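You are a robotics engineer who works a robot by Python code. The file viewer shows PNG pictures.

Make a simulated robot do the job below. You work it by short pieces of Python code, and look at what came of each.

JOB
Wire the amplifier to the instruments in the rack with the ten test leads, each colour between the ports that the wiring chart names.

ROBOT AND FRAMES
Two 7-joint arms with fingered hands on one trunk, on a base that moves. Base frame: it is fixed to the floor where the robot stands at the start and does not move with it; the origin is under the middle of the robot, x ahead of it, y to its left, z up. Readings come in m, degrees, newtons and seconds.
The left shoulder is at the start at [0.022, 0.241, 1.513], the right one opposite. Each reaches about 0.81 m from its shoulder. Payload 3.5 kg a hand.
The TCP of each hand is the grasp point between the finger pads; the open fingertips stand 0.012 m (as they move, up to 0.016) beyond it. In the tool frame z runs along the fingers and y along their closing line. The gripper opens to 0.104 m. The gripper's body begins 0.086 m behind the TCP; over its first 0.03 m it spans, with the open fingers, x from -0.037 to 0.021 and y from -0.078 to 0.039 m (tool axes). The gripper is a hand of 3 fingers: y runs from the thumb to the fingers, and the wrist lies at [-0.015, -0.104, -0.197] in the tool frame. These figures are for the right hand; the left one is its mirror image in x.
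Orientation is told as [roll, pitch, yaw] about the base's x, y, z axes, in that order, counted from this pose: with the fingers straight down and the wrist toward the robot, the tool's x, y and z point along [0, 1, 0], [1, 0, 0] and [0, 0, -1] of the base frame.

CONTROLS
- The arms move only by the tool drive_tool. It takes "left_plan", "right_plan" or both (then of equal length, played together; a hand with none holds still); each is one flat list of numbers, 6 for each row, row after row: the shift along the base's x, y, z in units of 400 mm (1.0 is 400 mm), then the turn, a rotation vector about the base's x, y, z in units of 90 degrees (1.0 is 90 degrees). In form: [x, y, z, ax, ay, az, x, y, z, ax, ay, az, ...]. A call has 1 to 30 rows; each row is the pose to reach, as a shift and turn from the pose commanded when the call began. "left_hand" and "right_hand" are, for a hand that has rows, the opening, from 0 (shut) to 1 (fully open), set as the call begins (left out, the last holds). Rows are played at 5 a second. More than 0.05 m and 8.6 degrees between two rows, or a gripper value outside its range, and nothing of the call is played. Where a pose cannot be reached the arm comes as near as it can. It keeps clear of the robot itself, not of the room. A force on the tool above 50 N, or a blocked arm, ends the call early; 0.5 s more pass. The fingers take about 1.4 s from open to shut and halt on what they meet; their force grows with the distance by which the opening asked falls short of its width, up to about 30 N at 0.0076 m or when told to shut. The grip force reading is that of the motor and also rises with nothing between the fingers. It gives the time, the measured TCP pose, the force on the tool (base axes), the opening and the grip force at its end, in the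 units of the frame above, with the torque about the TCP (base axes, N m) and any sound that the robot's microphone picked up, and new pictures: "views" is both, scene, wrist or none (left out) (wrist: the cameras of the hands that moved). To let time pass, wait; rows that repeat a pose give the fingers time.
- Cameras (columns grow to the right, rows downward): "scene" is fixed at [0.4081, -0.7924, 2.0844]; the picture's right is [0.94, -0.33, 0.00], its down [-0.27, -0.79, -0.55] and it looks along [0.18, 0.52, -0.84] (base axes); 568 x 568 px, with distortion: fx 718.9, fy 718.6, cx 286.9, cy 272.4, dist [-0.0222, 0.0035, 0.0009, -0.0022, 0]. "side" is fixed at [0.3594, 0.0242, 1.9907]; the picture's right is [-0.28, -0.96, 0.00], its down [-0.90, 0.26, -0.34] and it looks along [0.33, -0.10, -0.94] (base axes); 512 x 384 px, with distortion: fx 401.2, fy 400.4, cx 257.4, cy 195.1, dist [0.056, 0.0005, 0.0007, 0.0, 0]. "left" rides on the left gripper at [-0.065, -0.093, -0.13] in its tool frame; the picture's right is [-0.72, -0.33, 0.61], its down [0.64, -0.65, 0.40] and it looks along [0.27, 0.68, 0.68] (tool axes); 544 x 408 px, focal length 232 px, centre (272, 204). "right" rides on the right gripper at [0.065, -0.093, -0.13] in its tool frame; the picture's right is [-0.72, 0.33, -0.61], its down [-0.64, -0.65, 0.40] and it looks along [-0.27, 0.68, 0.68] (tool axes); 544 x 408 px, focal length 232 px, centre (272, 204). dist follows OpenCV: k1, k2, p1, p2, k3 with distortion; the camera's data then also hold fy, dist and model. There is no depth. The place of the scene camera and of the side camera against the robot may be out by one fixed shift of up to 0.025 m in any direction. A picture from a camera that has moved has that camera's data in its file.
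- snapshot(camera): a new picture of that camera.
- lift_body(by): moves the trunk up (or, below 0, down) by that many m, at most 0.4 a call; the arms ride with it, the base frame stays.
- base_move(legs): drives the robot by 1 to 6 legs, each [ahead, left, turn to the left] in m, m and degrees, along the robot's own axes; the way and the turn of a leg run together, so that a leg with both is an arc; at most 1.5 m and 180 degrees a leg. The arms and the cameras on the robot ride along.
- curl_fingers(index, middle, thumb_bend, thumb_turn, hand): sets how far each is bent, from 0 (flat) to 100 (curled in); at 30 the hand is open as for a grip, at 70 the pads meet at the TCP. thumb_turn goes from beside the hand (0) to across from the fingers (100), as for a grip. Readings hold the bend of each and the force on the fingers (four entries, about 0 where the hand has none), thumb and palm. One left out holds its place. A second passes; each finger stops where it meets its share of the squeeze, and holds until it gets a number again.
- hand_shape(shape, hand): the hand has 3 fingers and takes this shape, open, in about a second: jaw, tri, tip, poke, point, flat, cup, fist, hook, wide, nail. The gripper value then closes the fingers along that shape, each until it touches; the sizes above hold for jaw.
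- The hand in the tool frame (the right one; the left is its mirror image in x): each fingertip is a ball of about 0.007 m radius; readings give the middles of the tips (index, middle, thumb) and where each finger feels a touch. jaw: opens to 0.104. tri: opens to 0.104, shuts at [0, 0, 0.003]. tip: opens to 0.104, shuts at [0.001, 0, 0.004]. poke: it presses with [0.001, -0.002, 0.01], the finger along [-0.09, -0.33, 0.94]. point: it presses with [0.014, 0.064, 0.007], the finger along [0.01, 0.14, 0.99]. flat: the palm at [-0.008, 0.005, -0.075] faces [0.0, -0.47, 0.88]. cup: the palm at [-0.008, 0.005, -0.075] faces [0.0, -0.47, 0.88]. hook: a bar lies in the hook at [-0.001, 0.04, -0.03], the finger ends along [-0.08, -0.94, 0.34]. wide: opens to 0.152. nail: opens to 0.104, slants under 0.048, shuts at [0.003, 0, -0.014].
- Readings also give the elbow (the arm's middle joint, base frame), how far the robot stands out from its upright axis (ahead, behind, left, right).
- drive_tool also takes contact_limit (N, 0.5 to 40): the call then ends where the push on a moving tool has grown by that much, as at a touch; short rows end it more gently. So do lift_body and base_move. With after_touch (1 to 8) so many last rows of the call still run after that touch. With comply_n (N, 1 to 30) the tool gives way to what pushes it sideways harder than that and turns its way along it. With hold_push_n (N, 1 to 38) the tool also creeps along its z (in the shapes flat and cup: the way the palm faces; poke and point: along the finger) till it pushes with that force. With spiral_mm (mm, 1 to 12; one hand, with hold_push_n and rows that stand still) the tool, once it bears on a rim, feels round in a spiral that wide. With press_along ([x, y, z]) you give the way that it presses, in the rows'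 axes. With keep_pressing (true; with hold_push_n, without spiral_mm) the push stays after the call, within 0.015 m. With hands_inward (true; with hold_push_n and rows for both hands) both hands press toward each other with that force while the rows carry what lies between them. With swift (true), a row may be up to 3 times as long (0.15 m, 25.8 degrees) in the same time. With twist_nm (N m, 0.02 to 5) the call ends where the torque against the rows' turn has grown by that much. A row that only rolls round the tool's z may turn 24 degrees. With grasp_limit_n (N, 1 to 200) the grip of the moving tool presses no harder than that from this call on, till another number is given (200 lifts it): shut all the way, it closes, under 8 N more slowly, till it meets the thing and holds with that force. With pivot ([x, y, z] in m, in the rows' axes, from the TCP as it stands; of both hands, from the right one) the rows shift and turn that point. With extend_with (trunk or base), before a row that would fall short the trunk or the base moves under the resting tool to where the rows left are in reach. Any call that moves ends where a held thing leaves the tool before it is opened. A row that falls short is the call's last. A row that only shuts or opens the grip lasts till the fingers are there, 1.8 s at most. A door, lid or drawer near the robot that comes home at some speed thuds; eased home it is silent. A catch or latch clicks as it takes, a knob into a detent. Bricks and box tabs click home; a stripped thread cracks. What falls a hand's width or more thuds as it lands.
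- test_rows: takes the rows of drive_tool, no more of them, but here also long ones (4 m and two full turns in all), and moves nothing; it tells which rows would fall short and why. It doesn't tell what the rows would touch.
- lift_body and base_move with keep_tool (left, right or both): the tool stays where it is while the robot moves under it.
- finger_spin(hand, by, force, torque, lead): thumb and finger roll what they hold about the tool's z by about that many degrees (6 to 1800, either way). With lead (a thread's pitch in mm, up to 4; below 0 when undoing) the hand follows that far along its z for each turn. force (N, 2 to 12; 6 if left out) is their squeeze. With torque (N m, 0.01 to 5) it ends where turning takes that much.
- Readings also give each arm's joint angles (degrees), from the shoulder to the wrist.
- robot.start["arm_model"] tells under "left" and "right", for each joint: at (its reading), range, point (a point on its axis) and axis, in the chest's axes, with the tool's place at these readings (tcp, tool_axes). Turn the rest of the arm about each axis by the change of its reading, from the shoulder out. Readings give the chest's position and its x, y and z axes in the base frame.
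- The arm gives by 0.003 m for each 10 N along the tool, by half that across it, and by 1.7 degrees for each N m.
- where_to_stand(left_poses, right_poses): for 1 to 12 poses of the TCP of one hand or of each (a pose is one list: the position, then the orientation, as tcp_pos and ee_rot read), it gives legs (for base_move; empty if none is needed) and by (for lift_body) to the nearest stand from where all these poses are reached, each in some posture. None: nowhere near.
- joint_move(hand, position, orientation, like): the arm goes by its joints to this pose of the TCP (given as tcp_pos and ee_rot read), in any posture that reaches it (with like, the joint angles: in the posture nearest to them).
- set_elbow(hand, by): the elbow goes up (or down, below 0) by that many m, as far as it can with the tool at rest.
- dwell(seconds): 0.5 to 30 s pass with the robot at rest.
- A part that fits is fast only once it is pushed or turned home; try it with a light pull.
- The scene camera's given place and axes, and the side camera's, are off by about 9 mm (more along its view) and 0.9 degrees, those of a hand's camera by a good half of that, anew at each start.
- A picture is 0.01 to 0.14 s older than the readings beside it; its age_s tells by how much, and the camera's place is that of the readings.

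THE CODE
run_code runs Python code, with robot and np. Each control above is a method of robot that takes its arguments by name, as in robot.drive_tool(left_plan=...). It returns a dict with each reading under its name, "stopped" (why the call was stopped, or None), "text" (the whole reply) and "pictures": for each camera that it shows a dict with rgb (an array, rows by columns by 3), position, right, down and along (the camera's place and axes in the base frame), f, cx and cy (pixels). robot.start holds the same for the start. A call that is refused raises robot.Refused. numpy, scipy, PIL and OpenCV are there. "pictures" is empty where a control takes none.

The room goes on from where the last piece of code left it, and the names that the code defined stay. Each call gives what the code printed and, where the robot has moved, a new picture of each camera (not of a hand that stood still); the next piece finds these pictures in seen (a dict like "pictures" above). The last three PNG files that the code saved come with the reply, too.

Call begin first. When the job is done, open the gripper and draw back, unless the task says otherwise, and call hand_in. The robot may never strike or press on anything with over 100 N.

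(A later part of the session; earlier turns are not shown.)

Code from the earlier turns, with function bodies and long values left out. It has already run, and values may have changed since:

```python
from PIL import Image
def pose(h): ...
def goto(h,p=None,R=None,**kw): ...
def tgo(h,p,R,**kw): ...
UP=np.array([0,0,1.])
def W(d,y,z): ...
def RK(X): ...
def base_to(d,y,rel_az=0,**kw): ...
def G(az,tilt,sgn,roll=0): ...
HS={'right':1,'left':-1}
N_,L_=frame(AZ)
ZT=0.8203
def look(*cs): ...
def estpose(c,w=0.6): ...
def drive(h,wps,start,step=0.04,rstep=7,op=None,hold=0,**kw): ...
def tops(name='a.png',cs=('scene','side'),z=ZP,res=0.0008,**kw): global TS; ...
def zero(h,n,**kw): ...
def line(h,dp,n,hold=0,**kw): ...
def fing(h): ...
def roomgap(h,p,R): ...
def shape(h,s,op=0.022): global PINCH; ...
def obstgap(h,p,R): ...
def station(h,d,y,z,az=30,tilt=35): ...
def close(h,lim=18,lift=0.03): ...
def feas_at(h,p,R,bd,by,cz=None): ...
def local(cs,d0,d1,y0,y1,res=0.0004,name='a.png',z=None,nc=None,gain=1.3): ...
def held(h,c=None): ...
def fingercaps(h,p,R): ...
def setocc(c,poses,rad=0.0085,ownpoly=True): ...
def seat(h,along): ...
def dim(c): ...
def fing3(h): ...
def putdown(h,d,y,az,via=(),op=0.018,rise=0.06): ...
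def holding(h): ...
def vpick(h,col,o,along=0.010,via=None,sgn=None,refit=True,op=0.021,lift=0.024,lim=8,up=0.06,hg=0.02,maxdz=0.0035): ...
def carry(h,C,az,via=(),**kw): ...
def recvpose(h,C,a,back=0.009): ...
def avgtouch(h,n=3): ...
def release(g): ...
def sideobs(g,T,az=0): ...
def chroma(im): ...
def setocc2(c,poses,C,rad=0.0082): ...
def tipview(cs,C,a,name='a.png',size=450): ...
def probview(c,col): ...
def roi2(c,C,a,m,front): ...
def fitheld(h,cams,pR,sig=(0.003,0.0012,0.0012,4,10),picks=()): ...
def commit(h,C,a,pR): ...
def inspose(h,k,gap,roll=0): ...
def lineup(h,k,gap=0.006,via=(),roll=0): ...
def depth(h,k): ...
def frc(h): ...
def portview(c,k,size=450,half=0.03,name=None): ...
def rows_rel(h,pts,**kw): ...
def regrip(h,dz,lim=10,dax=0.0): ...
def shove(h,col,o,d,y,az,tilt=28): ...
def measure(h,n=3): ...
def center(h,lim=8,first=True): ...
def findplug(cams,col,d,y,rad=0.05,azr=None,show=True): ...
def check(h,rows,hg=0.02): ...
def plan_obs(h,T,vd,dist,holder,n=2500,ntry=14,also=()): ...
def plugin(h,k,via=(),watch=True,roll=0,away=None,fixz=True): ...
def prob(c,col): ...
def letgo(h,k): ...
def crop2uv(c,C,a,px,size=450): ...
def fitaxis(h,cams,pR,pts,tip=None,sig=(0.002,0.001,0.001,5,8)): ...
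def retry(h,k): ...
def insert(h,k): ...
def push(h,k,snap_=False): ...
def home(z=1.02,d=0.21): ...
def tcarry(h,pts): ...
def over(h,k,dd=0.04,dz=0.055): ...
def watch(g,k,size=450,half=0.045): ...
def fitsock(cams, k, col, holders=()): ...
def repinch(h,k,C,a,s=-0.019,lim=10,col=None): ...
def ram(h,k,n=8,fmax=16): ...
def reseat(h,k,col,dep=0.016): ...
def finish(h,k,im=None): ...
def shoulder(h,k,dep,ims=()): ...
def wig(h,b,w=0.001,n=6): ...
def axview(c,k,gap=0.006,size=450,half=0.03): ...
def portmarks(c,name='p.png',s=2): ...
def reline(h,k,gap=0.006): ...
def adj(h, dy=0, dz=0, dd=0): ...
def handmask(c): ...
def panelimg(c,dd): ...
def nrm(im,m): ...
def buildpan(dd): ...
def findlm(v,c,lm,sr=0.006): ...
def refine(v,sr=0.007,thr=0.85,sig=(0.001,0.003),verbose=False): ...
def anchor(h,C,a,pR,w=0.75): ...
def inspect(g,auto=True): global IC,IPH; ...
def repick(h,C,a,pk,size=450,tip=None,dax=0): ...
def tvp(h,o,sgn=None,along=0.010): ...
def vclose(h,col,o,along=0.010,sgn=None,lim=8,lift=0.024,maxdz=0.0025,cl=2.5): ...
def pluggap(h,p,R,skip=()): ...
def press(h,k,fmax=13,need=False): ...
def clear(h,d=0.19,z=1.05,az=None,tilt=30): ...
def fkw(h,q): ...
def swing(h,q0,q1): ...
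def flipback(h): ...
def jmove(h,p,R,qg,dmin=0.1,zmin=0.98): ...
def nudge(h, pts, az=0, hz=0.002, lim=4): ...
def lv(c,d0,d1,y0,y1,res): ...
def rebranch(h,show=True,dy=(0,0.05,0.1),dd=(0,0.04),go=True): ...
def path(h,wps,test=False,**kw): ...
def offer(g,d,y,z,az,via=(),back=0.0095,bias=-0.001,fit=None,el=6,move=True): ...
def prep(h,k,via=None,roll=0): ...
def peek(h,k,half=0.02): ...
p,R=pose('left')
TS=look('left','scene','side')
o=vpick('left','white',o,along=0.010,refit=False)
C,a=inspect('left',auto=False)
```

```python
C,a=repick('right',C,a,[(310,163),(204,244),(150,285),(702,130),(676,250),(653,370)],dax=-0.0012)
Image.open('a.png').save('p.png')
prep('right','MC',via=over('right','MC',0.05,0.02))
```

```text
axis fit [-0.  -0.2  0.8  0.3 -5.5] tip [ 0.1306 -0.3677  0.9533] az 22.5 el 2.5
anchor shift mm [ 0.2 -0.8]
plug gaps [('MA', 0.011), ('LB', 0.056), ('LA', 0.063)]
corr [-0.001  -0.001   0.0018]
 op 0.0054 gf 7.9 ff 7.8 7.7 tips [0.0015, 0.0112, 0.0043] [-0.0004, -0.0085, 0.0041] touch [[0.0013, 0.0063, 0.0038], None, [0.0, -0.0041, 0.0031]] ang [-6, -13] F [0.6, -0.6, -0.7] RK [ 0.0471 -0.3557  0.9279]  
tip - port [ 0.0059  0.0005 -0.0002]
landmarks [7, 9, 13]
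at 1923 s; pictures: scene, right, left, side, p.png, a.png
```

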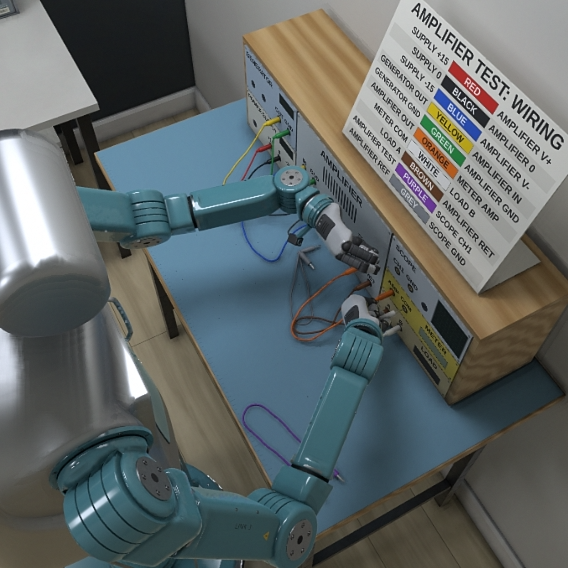

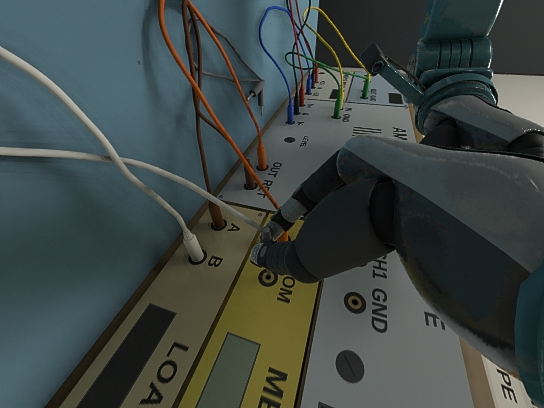

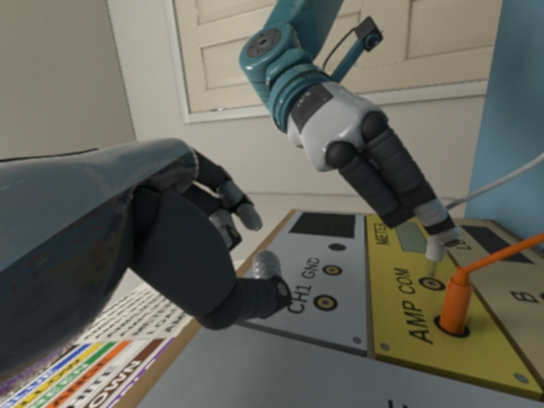

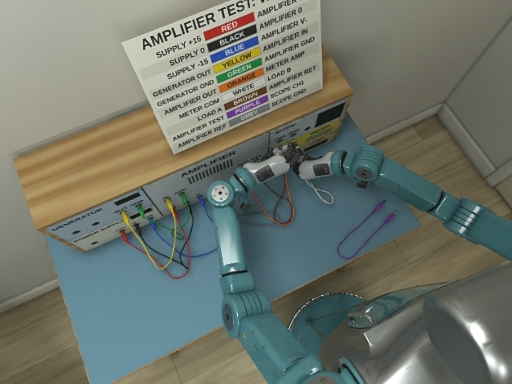

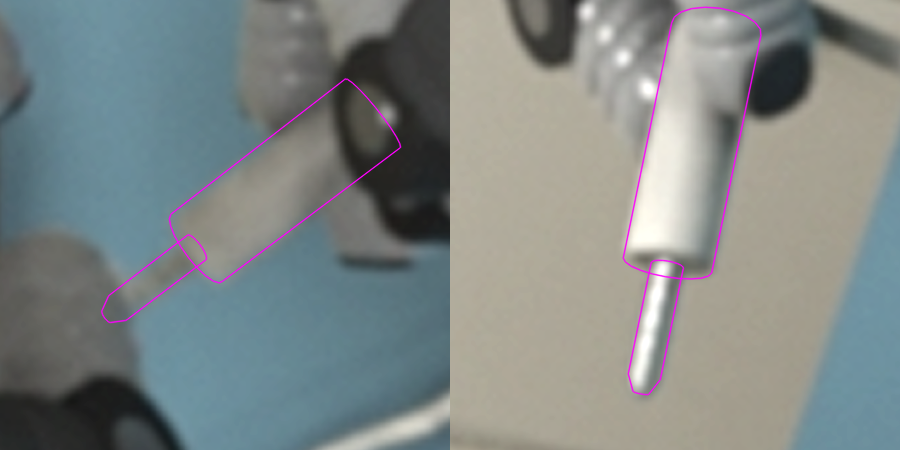

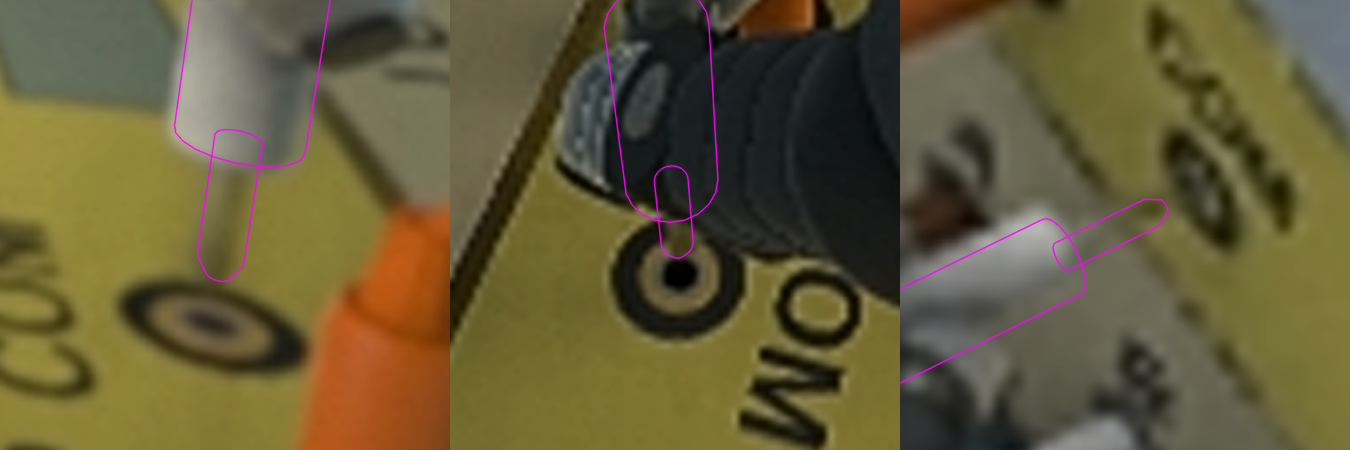

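```python
adj('right',dy=0.001,dz=0.0002)
finish('right','MC')
```

```text
first touch [-0.006  -0.0002  0.001 ] [0.6 0.3 0.7] 
nudge [-0.0095 -0.0007  0.0008] [ 2.8  0.3 -0. ] [-1, 17] 
 op 0.0 gf 4.8 ff 0.2 1.3 tips [0.0018, 0.0019, 0.0046] [0.0015, -0.0094, 0.0026] touch [None, None, [-0.0029, -0.007, 0.0066]] ang None F [-0.16, 0.26, -0.19] RK [ 0.0454 -0.3549  0.9289]  
  press [-0.0092  0.0006 -0.    ] [2.7 0.3 1.1] 0.0 0.0 
  press [-0.0107  0.0008  0.0005] [10.3  0.   0.9] 0.1 0.1 
  press [-0.0117  0.0023 -0.0007] [11.9  0.8  1.3] 0.1 0.0 
  press [-0.0142  0.0001  0.0019] [12.4  1.2  1.1] 0.0 0.1 
  press [-0.017   0.0004  0.0006] [11.2  1.1  1.5] 0.0 0.0 snap
  press [-0.0184  0.0018  0.0007] [16.8  0.8  2. ] 0.1 21.3 
SNAP
at 1950 s; pictures: scene, right, side, b.png
```

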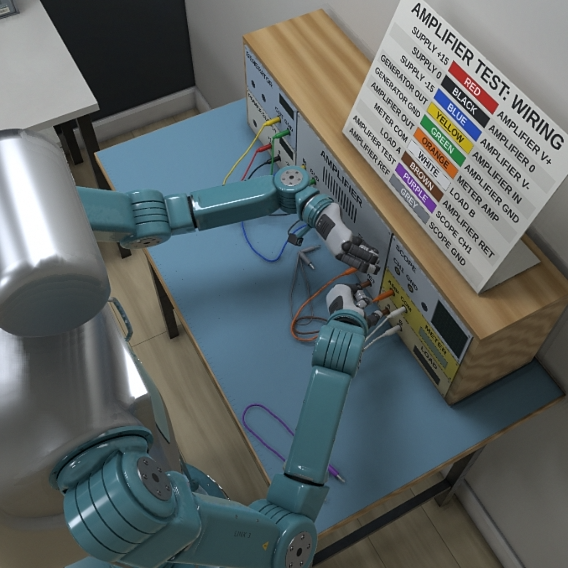

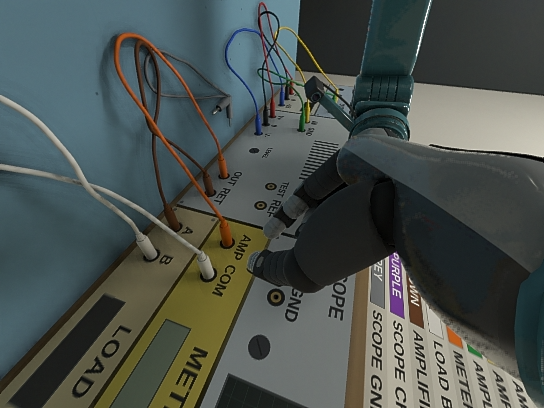

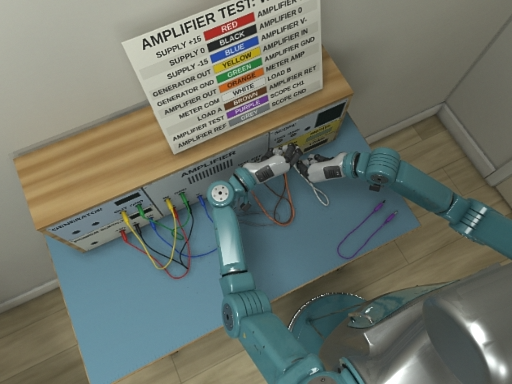

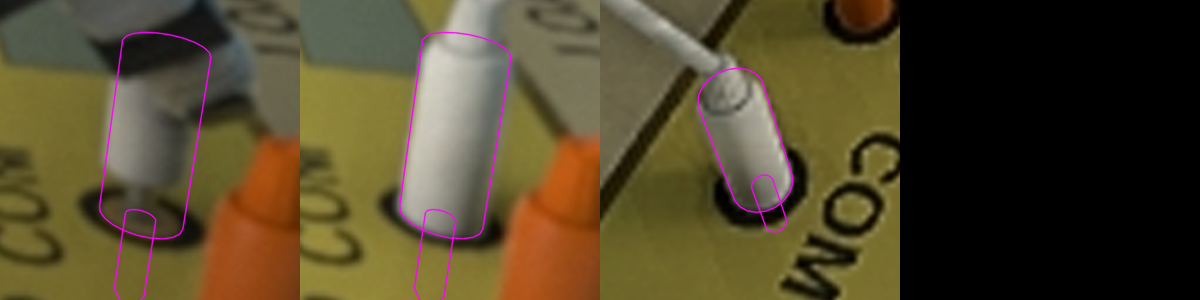

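```python
clear('left',z=1.03);clear('right',z=1.02)
tgo('left',W(0.24,-0.12,1.03),G(0,25,-1));tgo('right',W(0.24,-0.48,1.02),G(0,25,1))
base_to(0.62,-0.10)
shape('right','nail');shape('left','tip',0.024)
tgo('right',W(0.11,-0.17,0.97),G(-45,0,1))
TS=look('right','scene')
local(TS,0.0,0.22,0.0,-0.28,res=0.0004,gain=1.6)
```

```text
base [ 0.6198 -0.1026  0.    ] -0.009824523174522426 None
at 1970 s; pictures: scene, right, left, side, a.png
```

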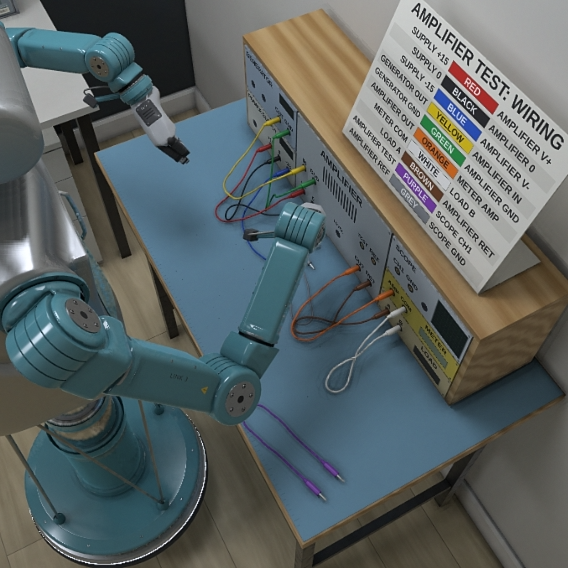

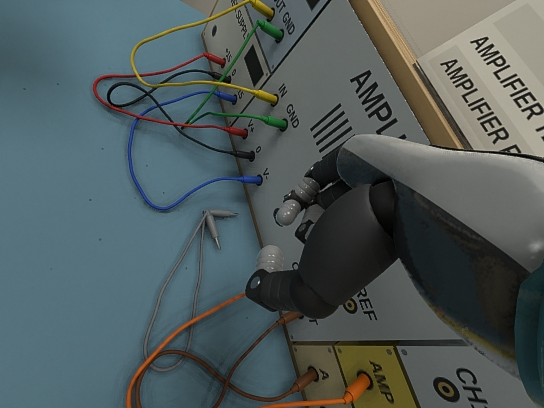

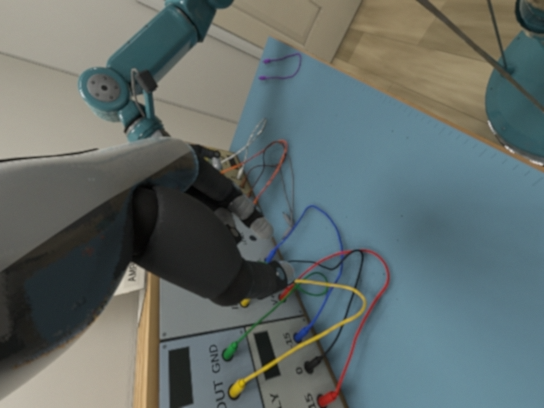

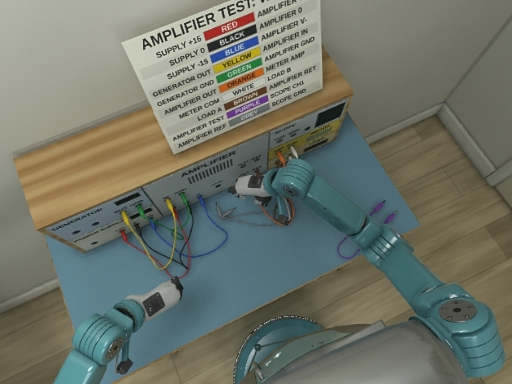

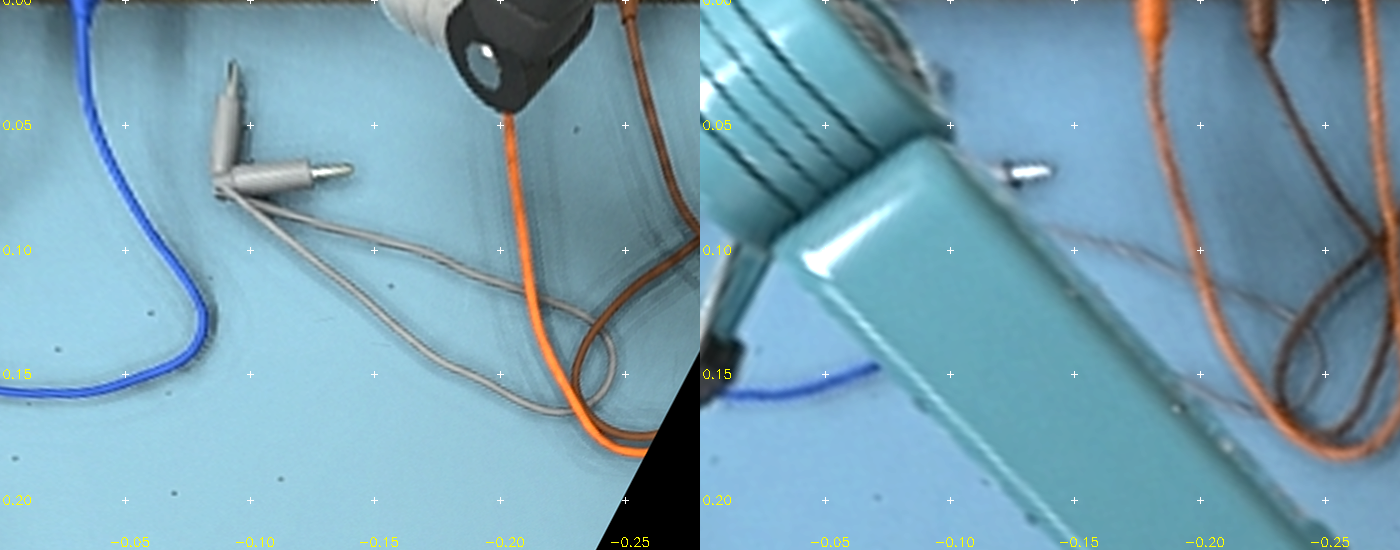

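```python
def sweep(h,pts,az=0,tilt=15,hz=0.002,lim=4,op=0.004):
    shape(h,'tip',op)
    R=G(az,tilt,HS[h]);tip=np.array([0.001*HS[h],0.0,0.0035]);P=[W(d,y,ZT+0.007+hz)-R@tip for d,y in pts]
    print('gaps',roomgap(h,P[0],R),pluggap(h,P[0],R))
    t=path(h,[(P[0]+UP*0.04,R)]+[(p,R) for p in P],test=True)['text']
    if not t.startswith('every row'):raise RuntimeError(t)
    path(h,[(P[0]+UP*0.09-N_*0.03,R),(P[0]+UP*0.04,R)],op=op/0.104);c=look(h)[0]
    r=drive(h,[(P[0]+UP*0.012,R),(P[0],R)],estpose(c),step=0.01,contact_limit=2.5);print(RK(pose(h)[0]),r['stopped'])
    r=drive(h,[(p,R) for p in P[1:]],(P[0],R),step=0.008,contact_limit=lim);print(RK(pose(h)[0]),r['stopped'])
    line(h,UP*0.07,3)
tgo('right',W(0.17,-0.16,0.98),G(-10,10,1))
sweep('right',[(0.053,-0.115),(0.12,-0.125),(0.21,-0.13)])
tgo('right',W(0.17,-0.19,0.97),G(-45,0,1))
TS=look('right','left')
local(TS,0.02,0.30,0.0,-0.28,res=0.00045,gain=1.6)
```

```text
gaps 0.021617334225786267 [('V-', 0.006), ('OUT', 0.026), ('A0', 0.046)]
[ 0.0533 -0.1159  0.8341] None
[ 0.2098 -0.131   0.8343] None
at 1991 s; pictures: scene, right, side, a.png
```

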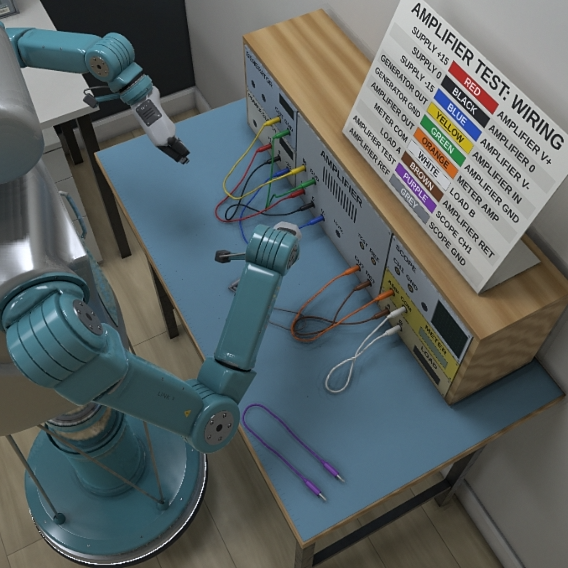

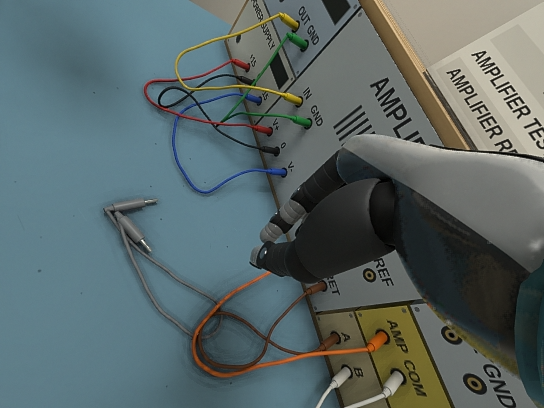

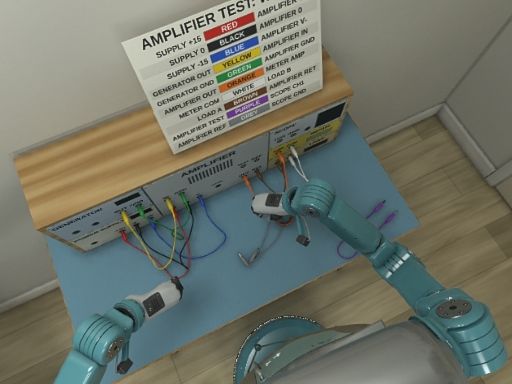

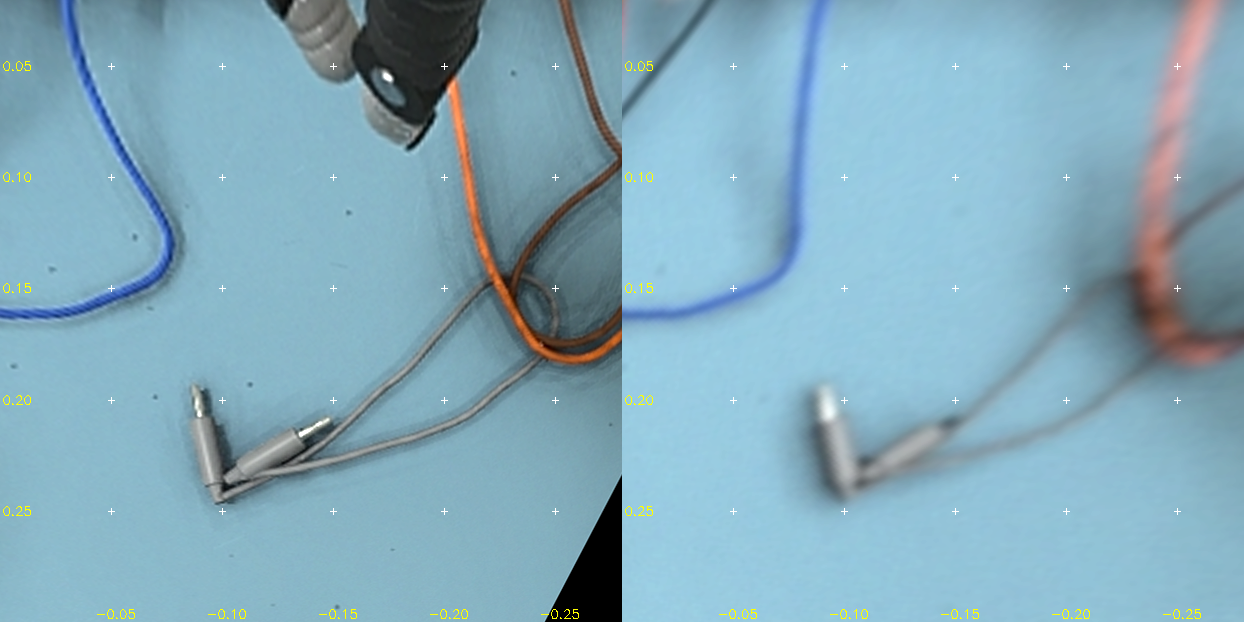

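```python
tgo('right',W(0.2,-0.36,1.02),G(10,40,1));zero('right',3,right_hand=0.024/0.104)
nudge('left',[(0.210,-0.106),(0.218,-0.06),(0.225,-0.04)],az=20)
tgo('left',W(0.2,-0.01,0.96),G(60,0,-1));shape('left','nail')
TS=look('left','scene')
o=findplug(TS[:1],'grey',0.235,-0.05,rad=0.03,azr=(10,140))
local(TS,0.1,0.32,0.03,-0.25,res=0.00045,gain=1.6)
```

```text
[ 0.2091 -0.1069  0.831 ] None
[ 0.2224 -0.0402  0.8326] None
grey 0.83 d 0.2389 y -0.0782 z 0.8256 az 74.7 el 0.4 [('left', 0.87)]
at 2010 s; pictures: scene, right, left, side, f.png, a.png
```

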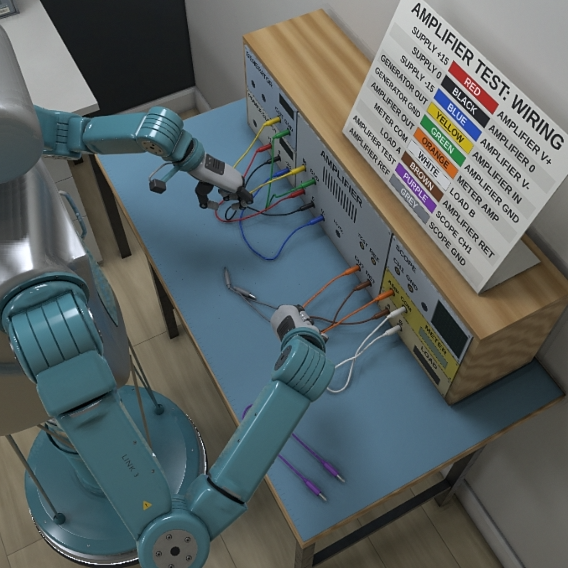

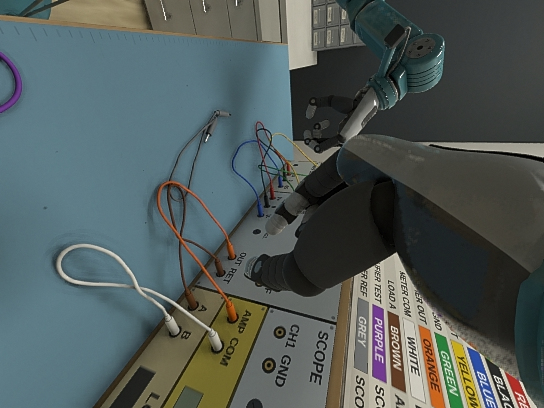

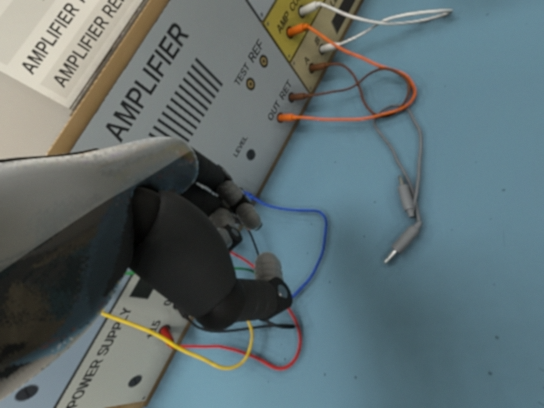

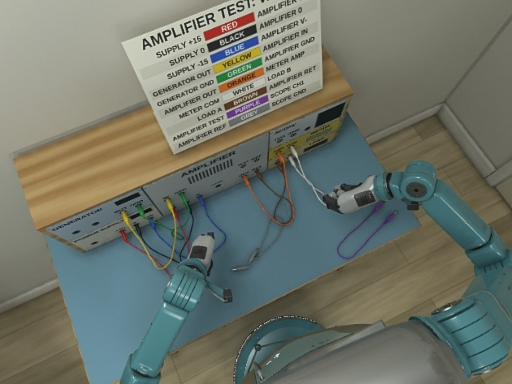

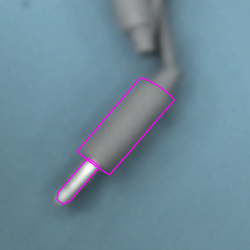

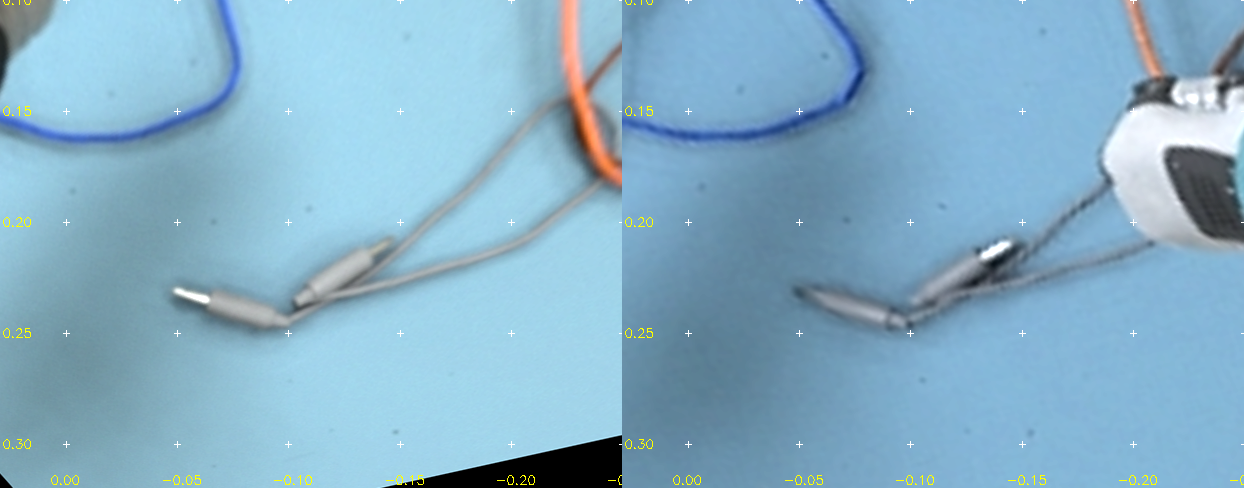

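```python
o=vpick('left','grey',o,along=0.010,refit=False)
pts=[(W(0.26,0.0,0.85),90),(W(0.27,0.07,0.86),90)]
print(tcarry('left',pts)[:200]);carry('left',*pts[-1],via=pts[:-1],step=0.015)
tops()
```

```text
touch dz 0.0011 [[-0.0058, 0.0131, -0.0071], None, None] True
 op 0.0054 gf 8.2 ff 5.7 5.5 tips [-0.0029, 0.0082, -0.0137] [-0.0028, -0.0121, -0.015] touch [[-0.0022, 0.0027, -0.0135], None, [-0.0025, -0.0062, -0.0125]] ang [2, 23] F [-0.3, 0.2, -0.1] RK [ 0.2342 -0.0669  0.8363]  
every row is in reach
left fingertips at the last pose, as now bent (base frame): [[0.508, 0.172, 0.864], [0.495, 0.183, 0.907], [0.488, 0.17, 0.864]]
 op 0.0054 gf 8.0 ff 5.8 5.5 tips [-0.0029, 0.0082, -0.0137] [-0.0028, -0.0121, -0.015] touch [[-0.003, 0.0033, -0.0131], None, [-0.0032, -0.0072, -0.0129]] ang [7, 23] F [-0.5, -0.3, -0.6] RK [0.2688 0.0827 0.8505]
at 2021 s; pictures: scene, left, side, a.png
```

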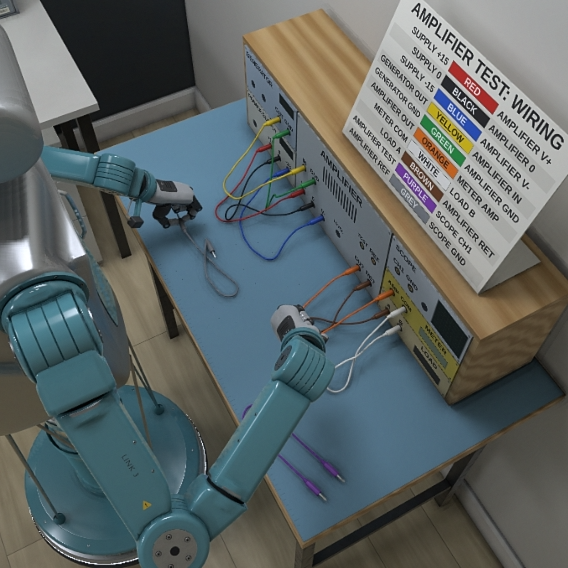

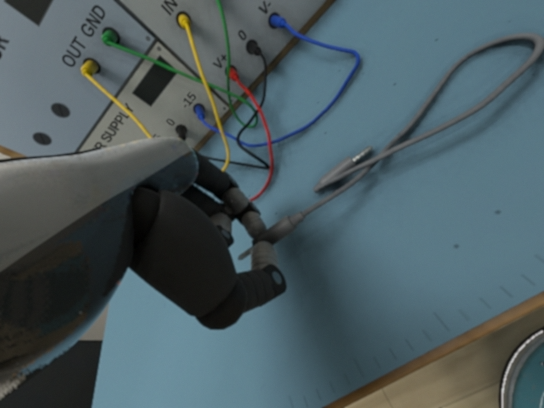

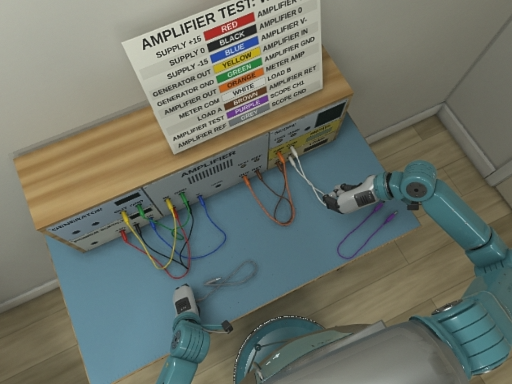

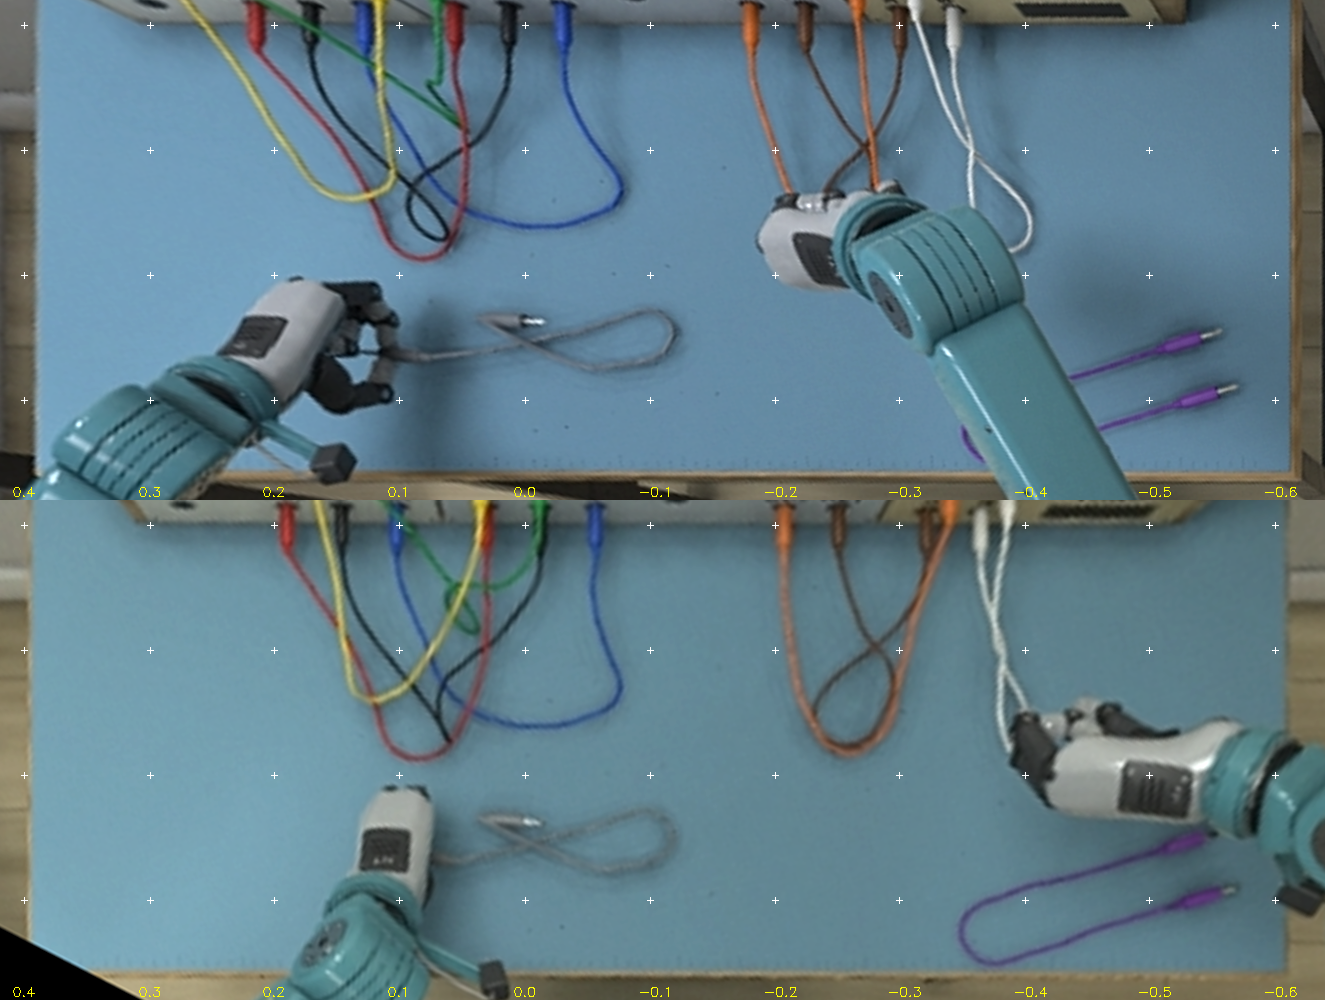

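```python
carry('left',W(0.24,-0.03,1.0),30,via=[(W(0.26,0.06,0.95),70)],step=0.02)
base_to(0.62,-0.28);fing('left')
carry('left',W(0.19,-0.25,0.99),22,step=0.02)
tgo('right',W(0.26,-0.45,1.05),G(15,45,1))
offer('left',0.175,-0.24,0.965,22,el=8)
C,a=inspect('left',auto=False)
```

```text
op 0.0054 gf 7.9 ff 5.7 5.3 tips [-0.0029, 0.0082, -0.0137] [-0.0028, -0.0121, -0.015] touch [[-0.003, 0.0029, -0.0122], None, [-0.0024, -0.0066, -0.0129]] ang [16, 21] F [0.3, -0.2, -0.8] RK [ 0.2275 -0.0249  0.9885]  
base [ 0.6169 -0.2803  0.    ] -0.009824523174522426 None
 op 0.0047 gf 8.1 ff 6.8 6.3 tips [-0.0029, 0.0082, -0.0137] [-0.0019, -0.012, -0.0158] touch [[-0.0021, 0.003, -0.0117], None, [-0.0028, -0.0075, -0.0127]] ang [21, 35] F [-0.2, -0.7, -0.5] RK [ 0.2279 -0.2051  0.9886]  
 op 0.0047 gf 8.3 ff 6.8 6.2 tips [-0.0029, 0.0082, -0.0137] [-0.0019, -0.012, -0.0158] touch [[-0.0025, 0.0025, -0.012], None, [-0.0026, -0.007, -0.012]] ang [17, 37] F [-0.1, 0.2, -0.7] RK [ 0.1793 -0.2452  0.9794]  
 op 0.0047 gf 8.1 ff 6.9 6.2 tips [-0.0029, 0.0082, -0.0137] [-0.0019, -0.012, -0.0158] touch [[-0.0026, 0.0037, -0.0118], None, [-0.0031, -0.0075, -0.0128]] ang [23, 34] F [0.7, -0.1, 0.0] RK [ 0.1612 -0.2378  0.955 ]  
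 off 1.4 8.0; off -1.3 3.8; off -1.1 7.9; off -0.9 7.4; off -0.6 8.1;
 op 0.0038 gf 7.7 ff 7.2 7.0 tips [0.001, 0.0098, 0.0052] [0.0002, -0.0116, 0.0039] touch [[0.0011, 0.0052, 0.0042], None, [0.0007, -0.005, 0.0042]] ang [-12, 3] F [-0.3, -0.1, -1.0] RK [ 0.1831 -0.2433  0.9645]  
 op 0.0038 gf 7.3 ff 7.2 7.0 tips [0.001, 0.0098, 0.0052] [-0.0004, -0.0111, 0.0031] touch [[0.0005, 0.0049, 0.004], None, [0.0011, -0.0063, 0.0042]] ang [-14, 13] F [-0.2, -0.1, 0.2] RK [ 0.1831 -0.2433  0.9646]  
 off -1.0 7.9;landmarks 2 2 9
at 2063 s; pictures: scene, right, left, side, o.png, a.png
```

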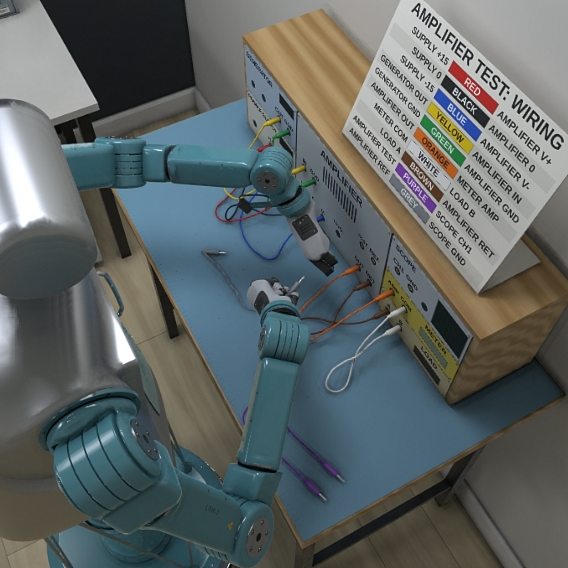

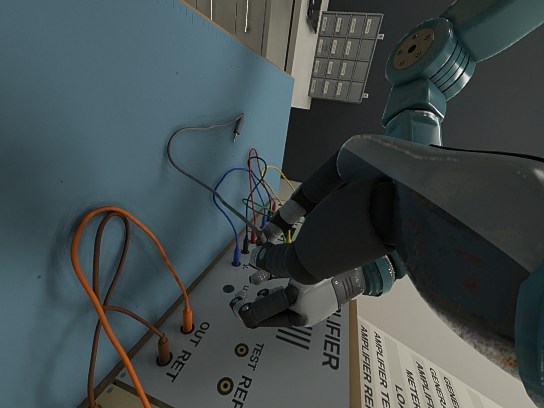

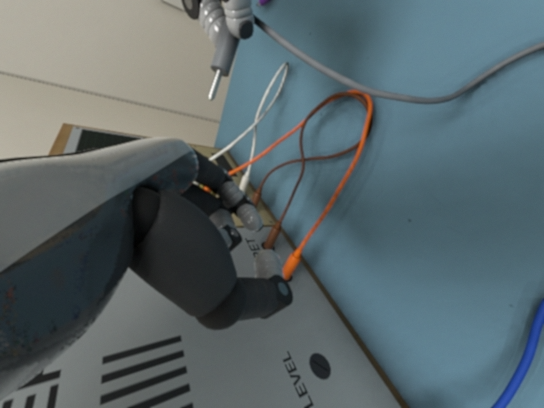

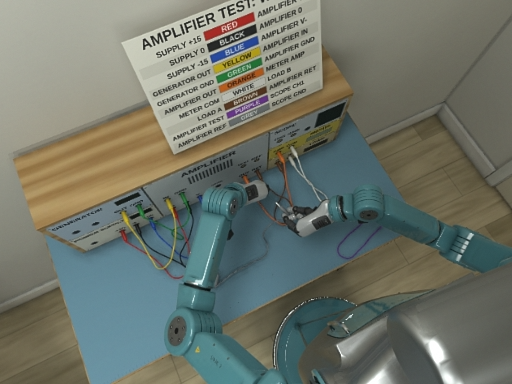

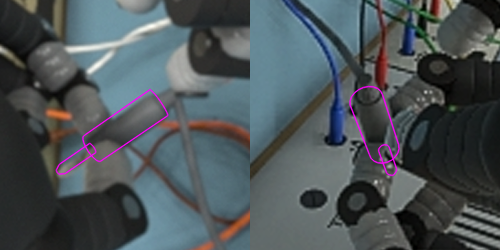

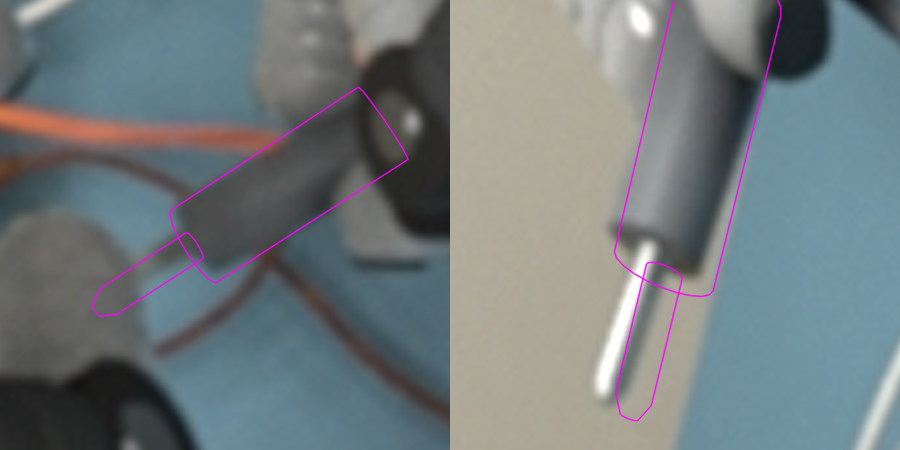

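```python
C,a=repick('right',C,a,[(310,158),(196,236),(148,266),(703,90),(653,248),(607,390)],dax=-0.0012)
Image.open('a.png').save('p.png')
prep('right','REF',via=over('right','REF',0.05,0.02))
```

```text
axis fit [ 0.  -1.4 -0.2  3.3  4.9] tip [ 0.1452 -0.2281  0.9691] az 25.2 el 13.1
anchor shift mm [1.2 0.2]
plug gaps [('MA', 0.03), ('MC', 0.061), ('RET', 0.064)]
corr [-0.0005  0.0001 -0.0004]
 op 0.0047 gf 8.3 ff 7.3 7.3 tips [0.0015, 0.009, 0.0031] [0.0002, -0.0111, 0.0026] touch [[0.0003, 0.0048, 0.0039], None, [0.0015, -0.0059, 0.0041]] ang [11, 16] F [0.1, -0.3, -1.2] RK [ 0.0453 -0.2428  0.9434]  
tip - port [ 0.0057 -0.0004 -0.0009]
landmarks [16, 8, 13]
at 2069 s; pictures: scene, right, left, side, p.png, a.png
```

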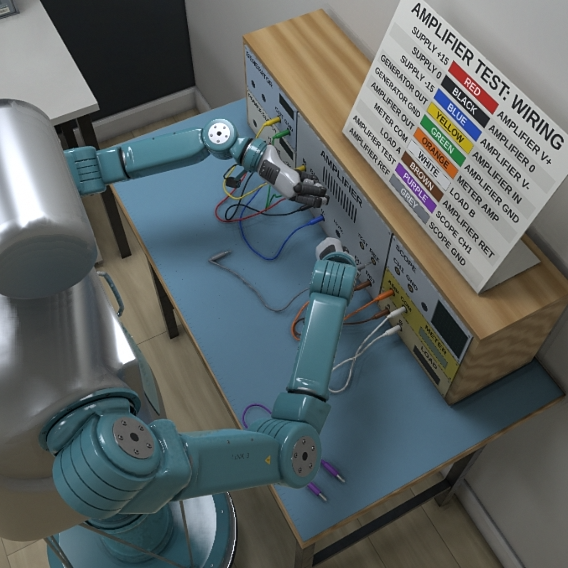

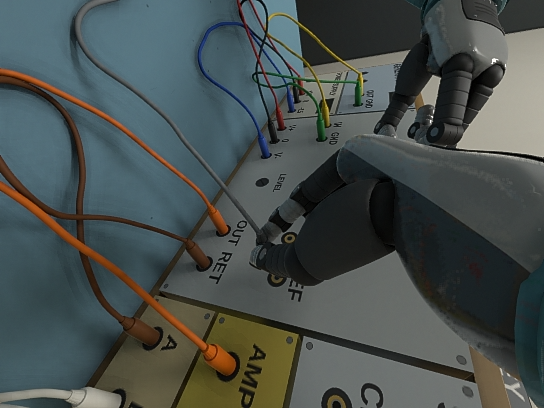

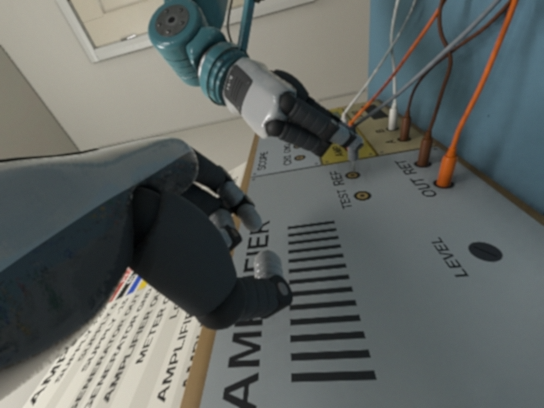

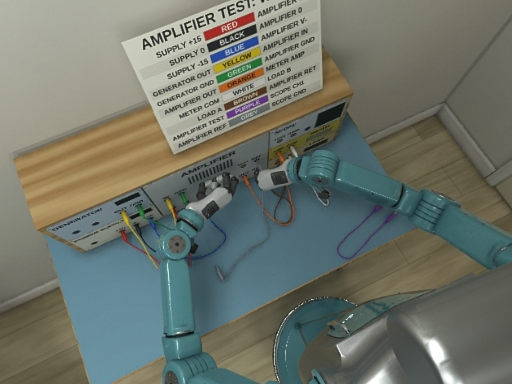

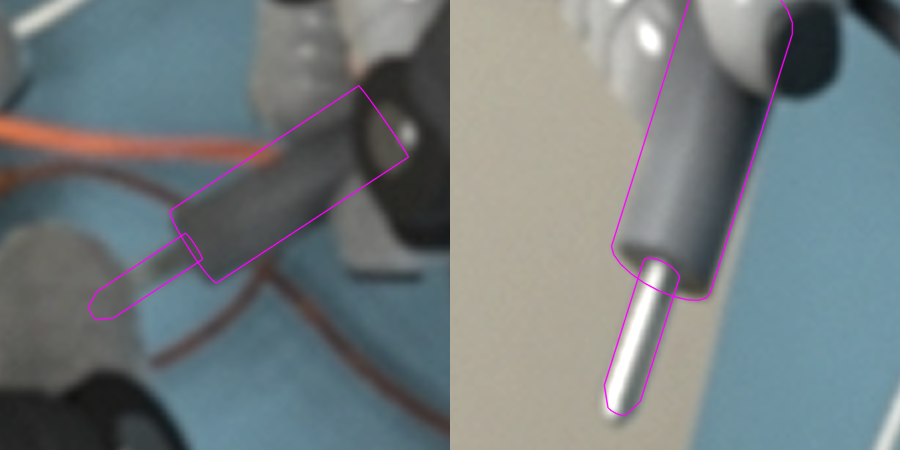

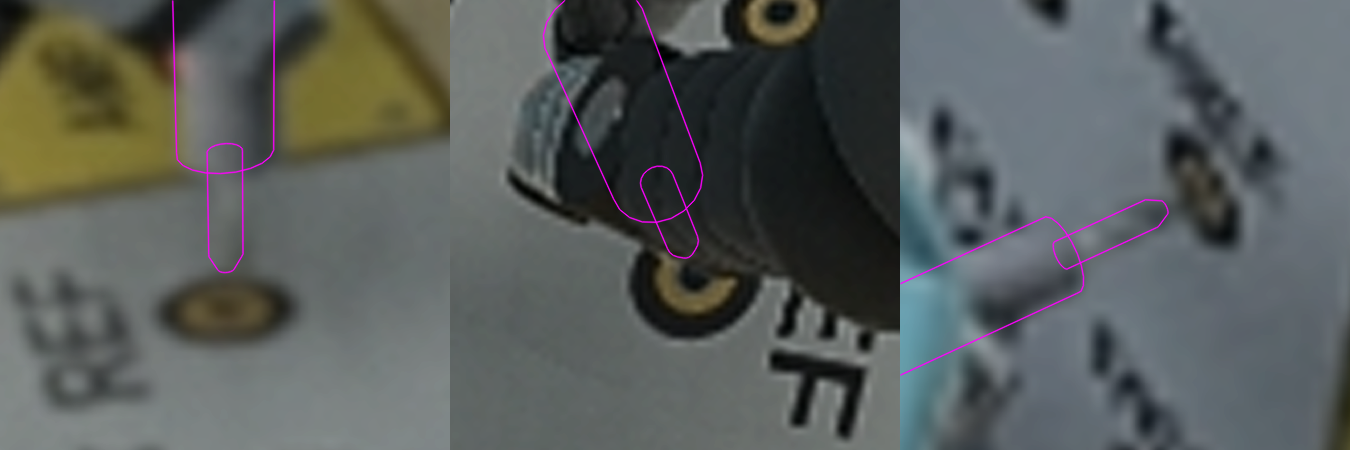

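```python
adj('right',dz=-0.0008,dy=0.0003)
finish('right','REF')
```

```text
first touch [-0.0054  0.0001 -0.0004] [ 0.   0.3 -0.2] 
nudge [-0.0074  0.     -0.0008] [ 3.4  0.3 -0.4] [-18, 6] 
 op 0.0 gf 5.1 ff 0.1 0.1 tips [0.0065, -0.0047, 0.0009] [-0.0039, -0.0017, 0.0018] touch None ang None F [-0.41, -0.02, 0.11] RK [ 0.0502 -0.2448  0.9429]  
  press [-0.0052  0.0001 -0.0003] [ 6.3 -0.5  0.5] 0.0 0.0 
  press [-0.0081  0.0004  0.0024] [ 9.8 -0.3  0.9] 0.0 0.1 
  press [-0.0108  0.001  -0.0002] [ 9.1 -1.1  1.4] 0.1 0.0 snap
  press [-0.012   0.0009 -0.0005] [12.1 -1.2  0.9] 0.0 0.0 
  press [-0.0131 -0.0011  0.0011] [15.2 -0.8  1.3] 0.0 0.1 
SNAP
at 2098 s; pictures: scene, right, side, b.png
```

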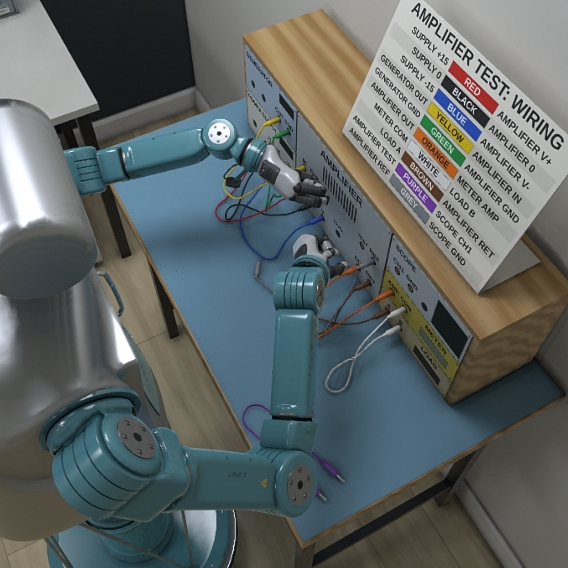

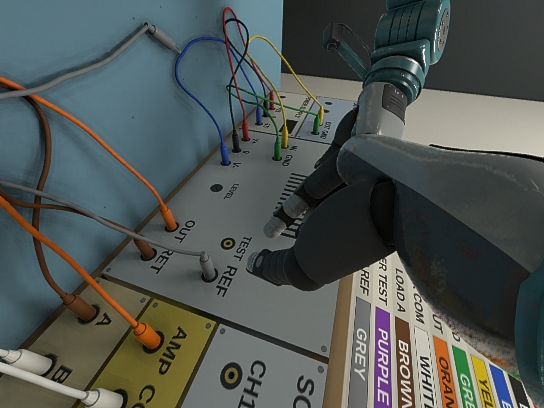

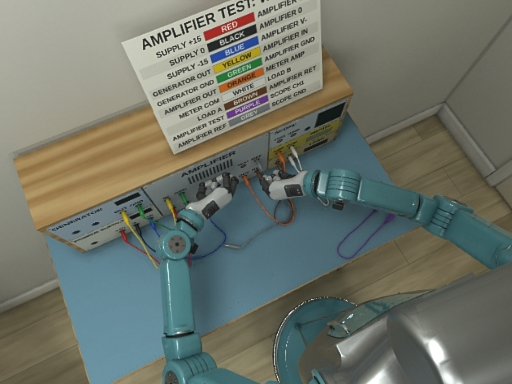

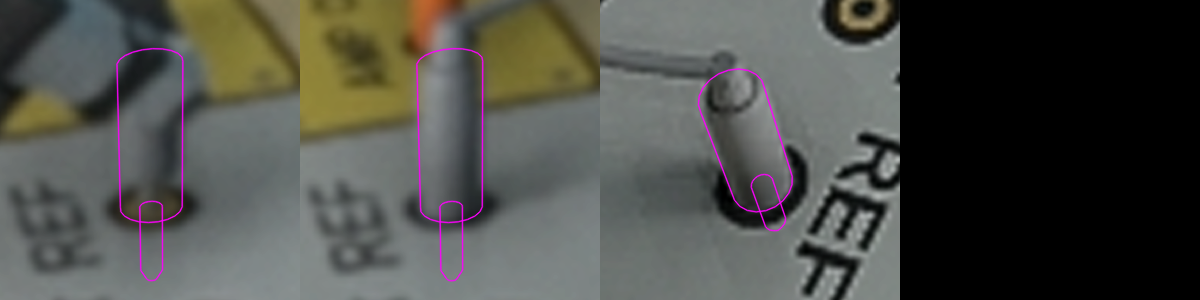

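```python
import inspect as _insp
clear('left',z=1.02); clear('right',z=1.02)
print(RK(pose('left')[0]),RK(pose('right')[0]))
tops()
```

```text
[ 0.1905 -0.0914  1.0206] [ 0.191  -0.4698  1.0211]
at 2103 s; pictures: scene, right, left, side, a.png
```

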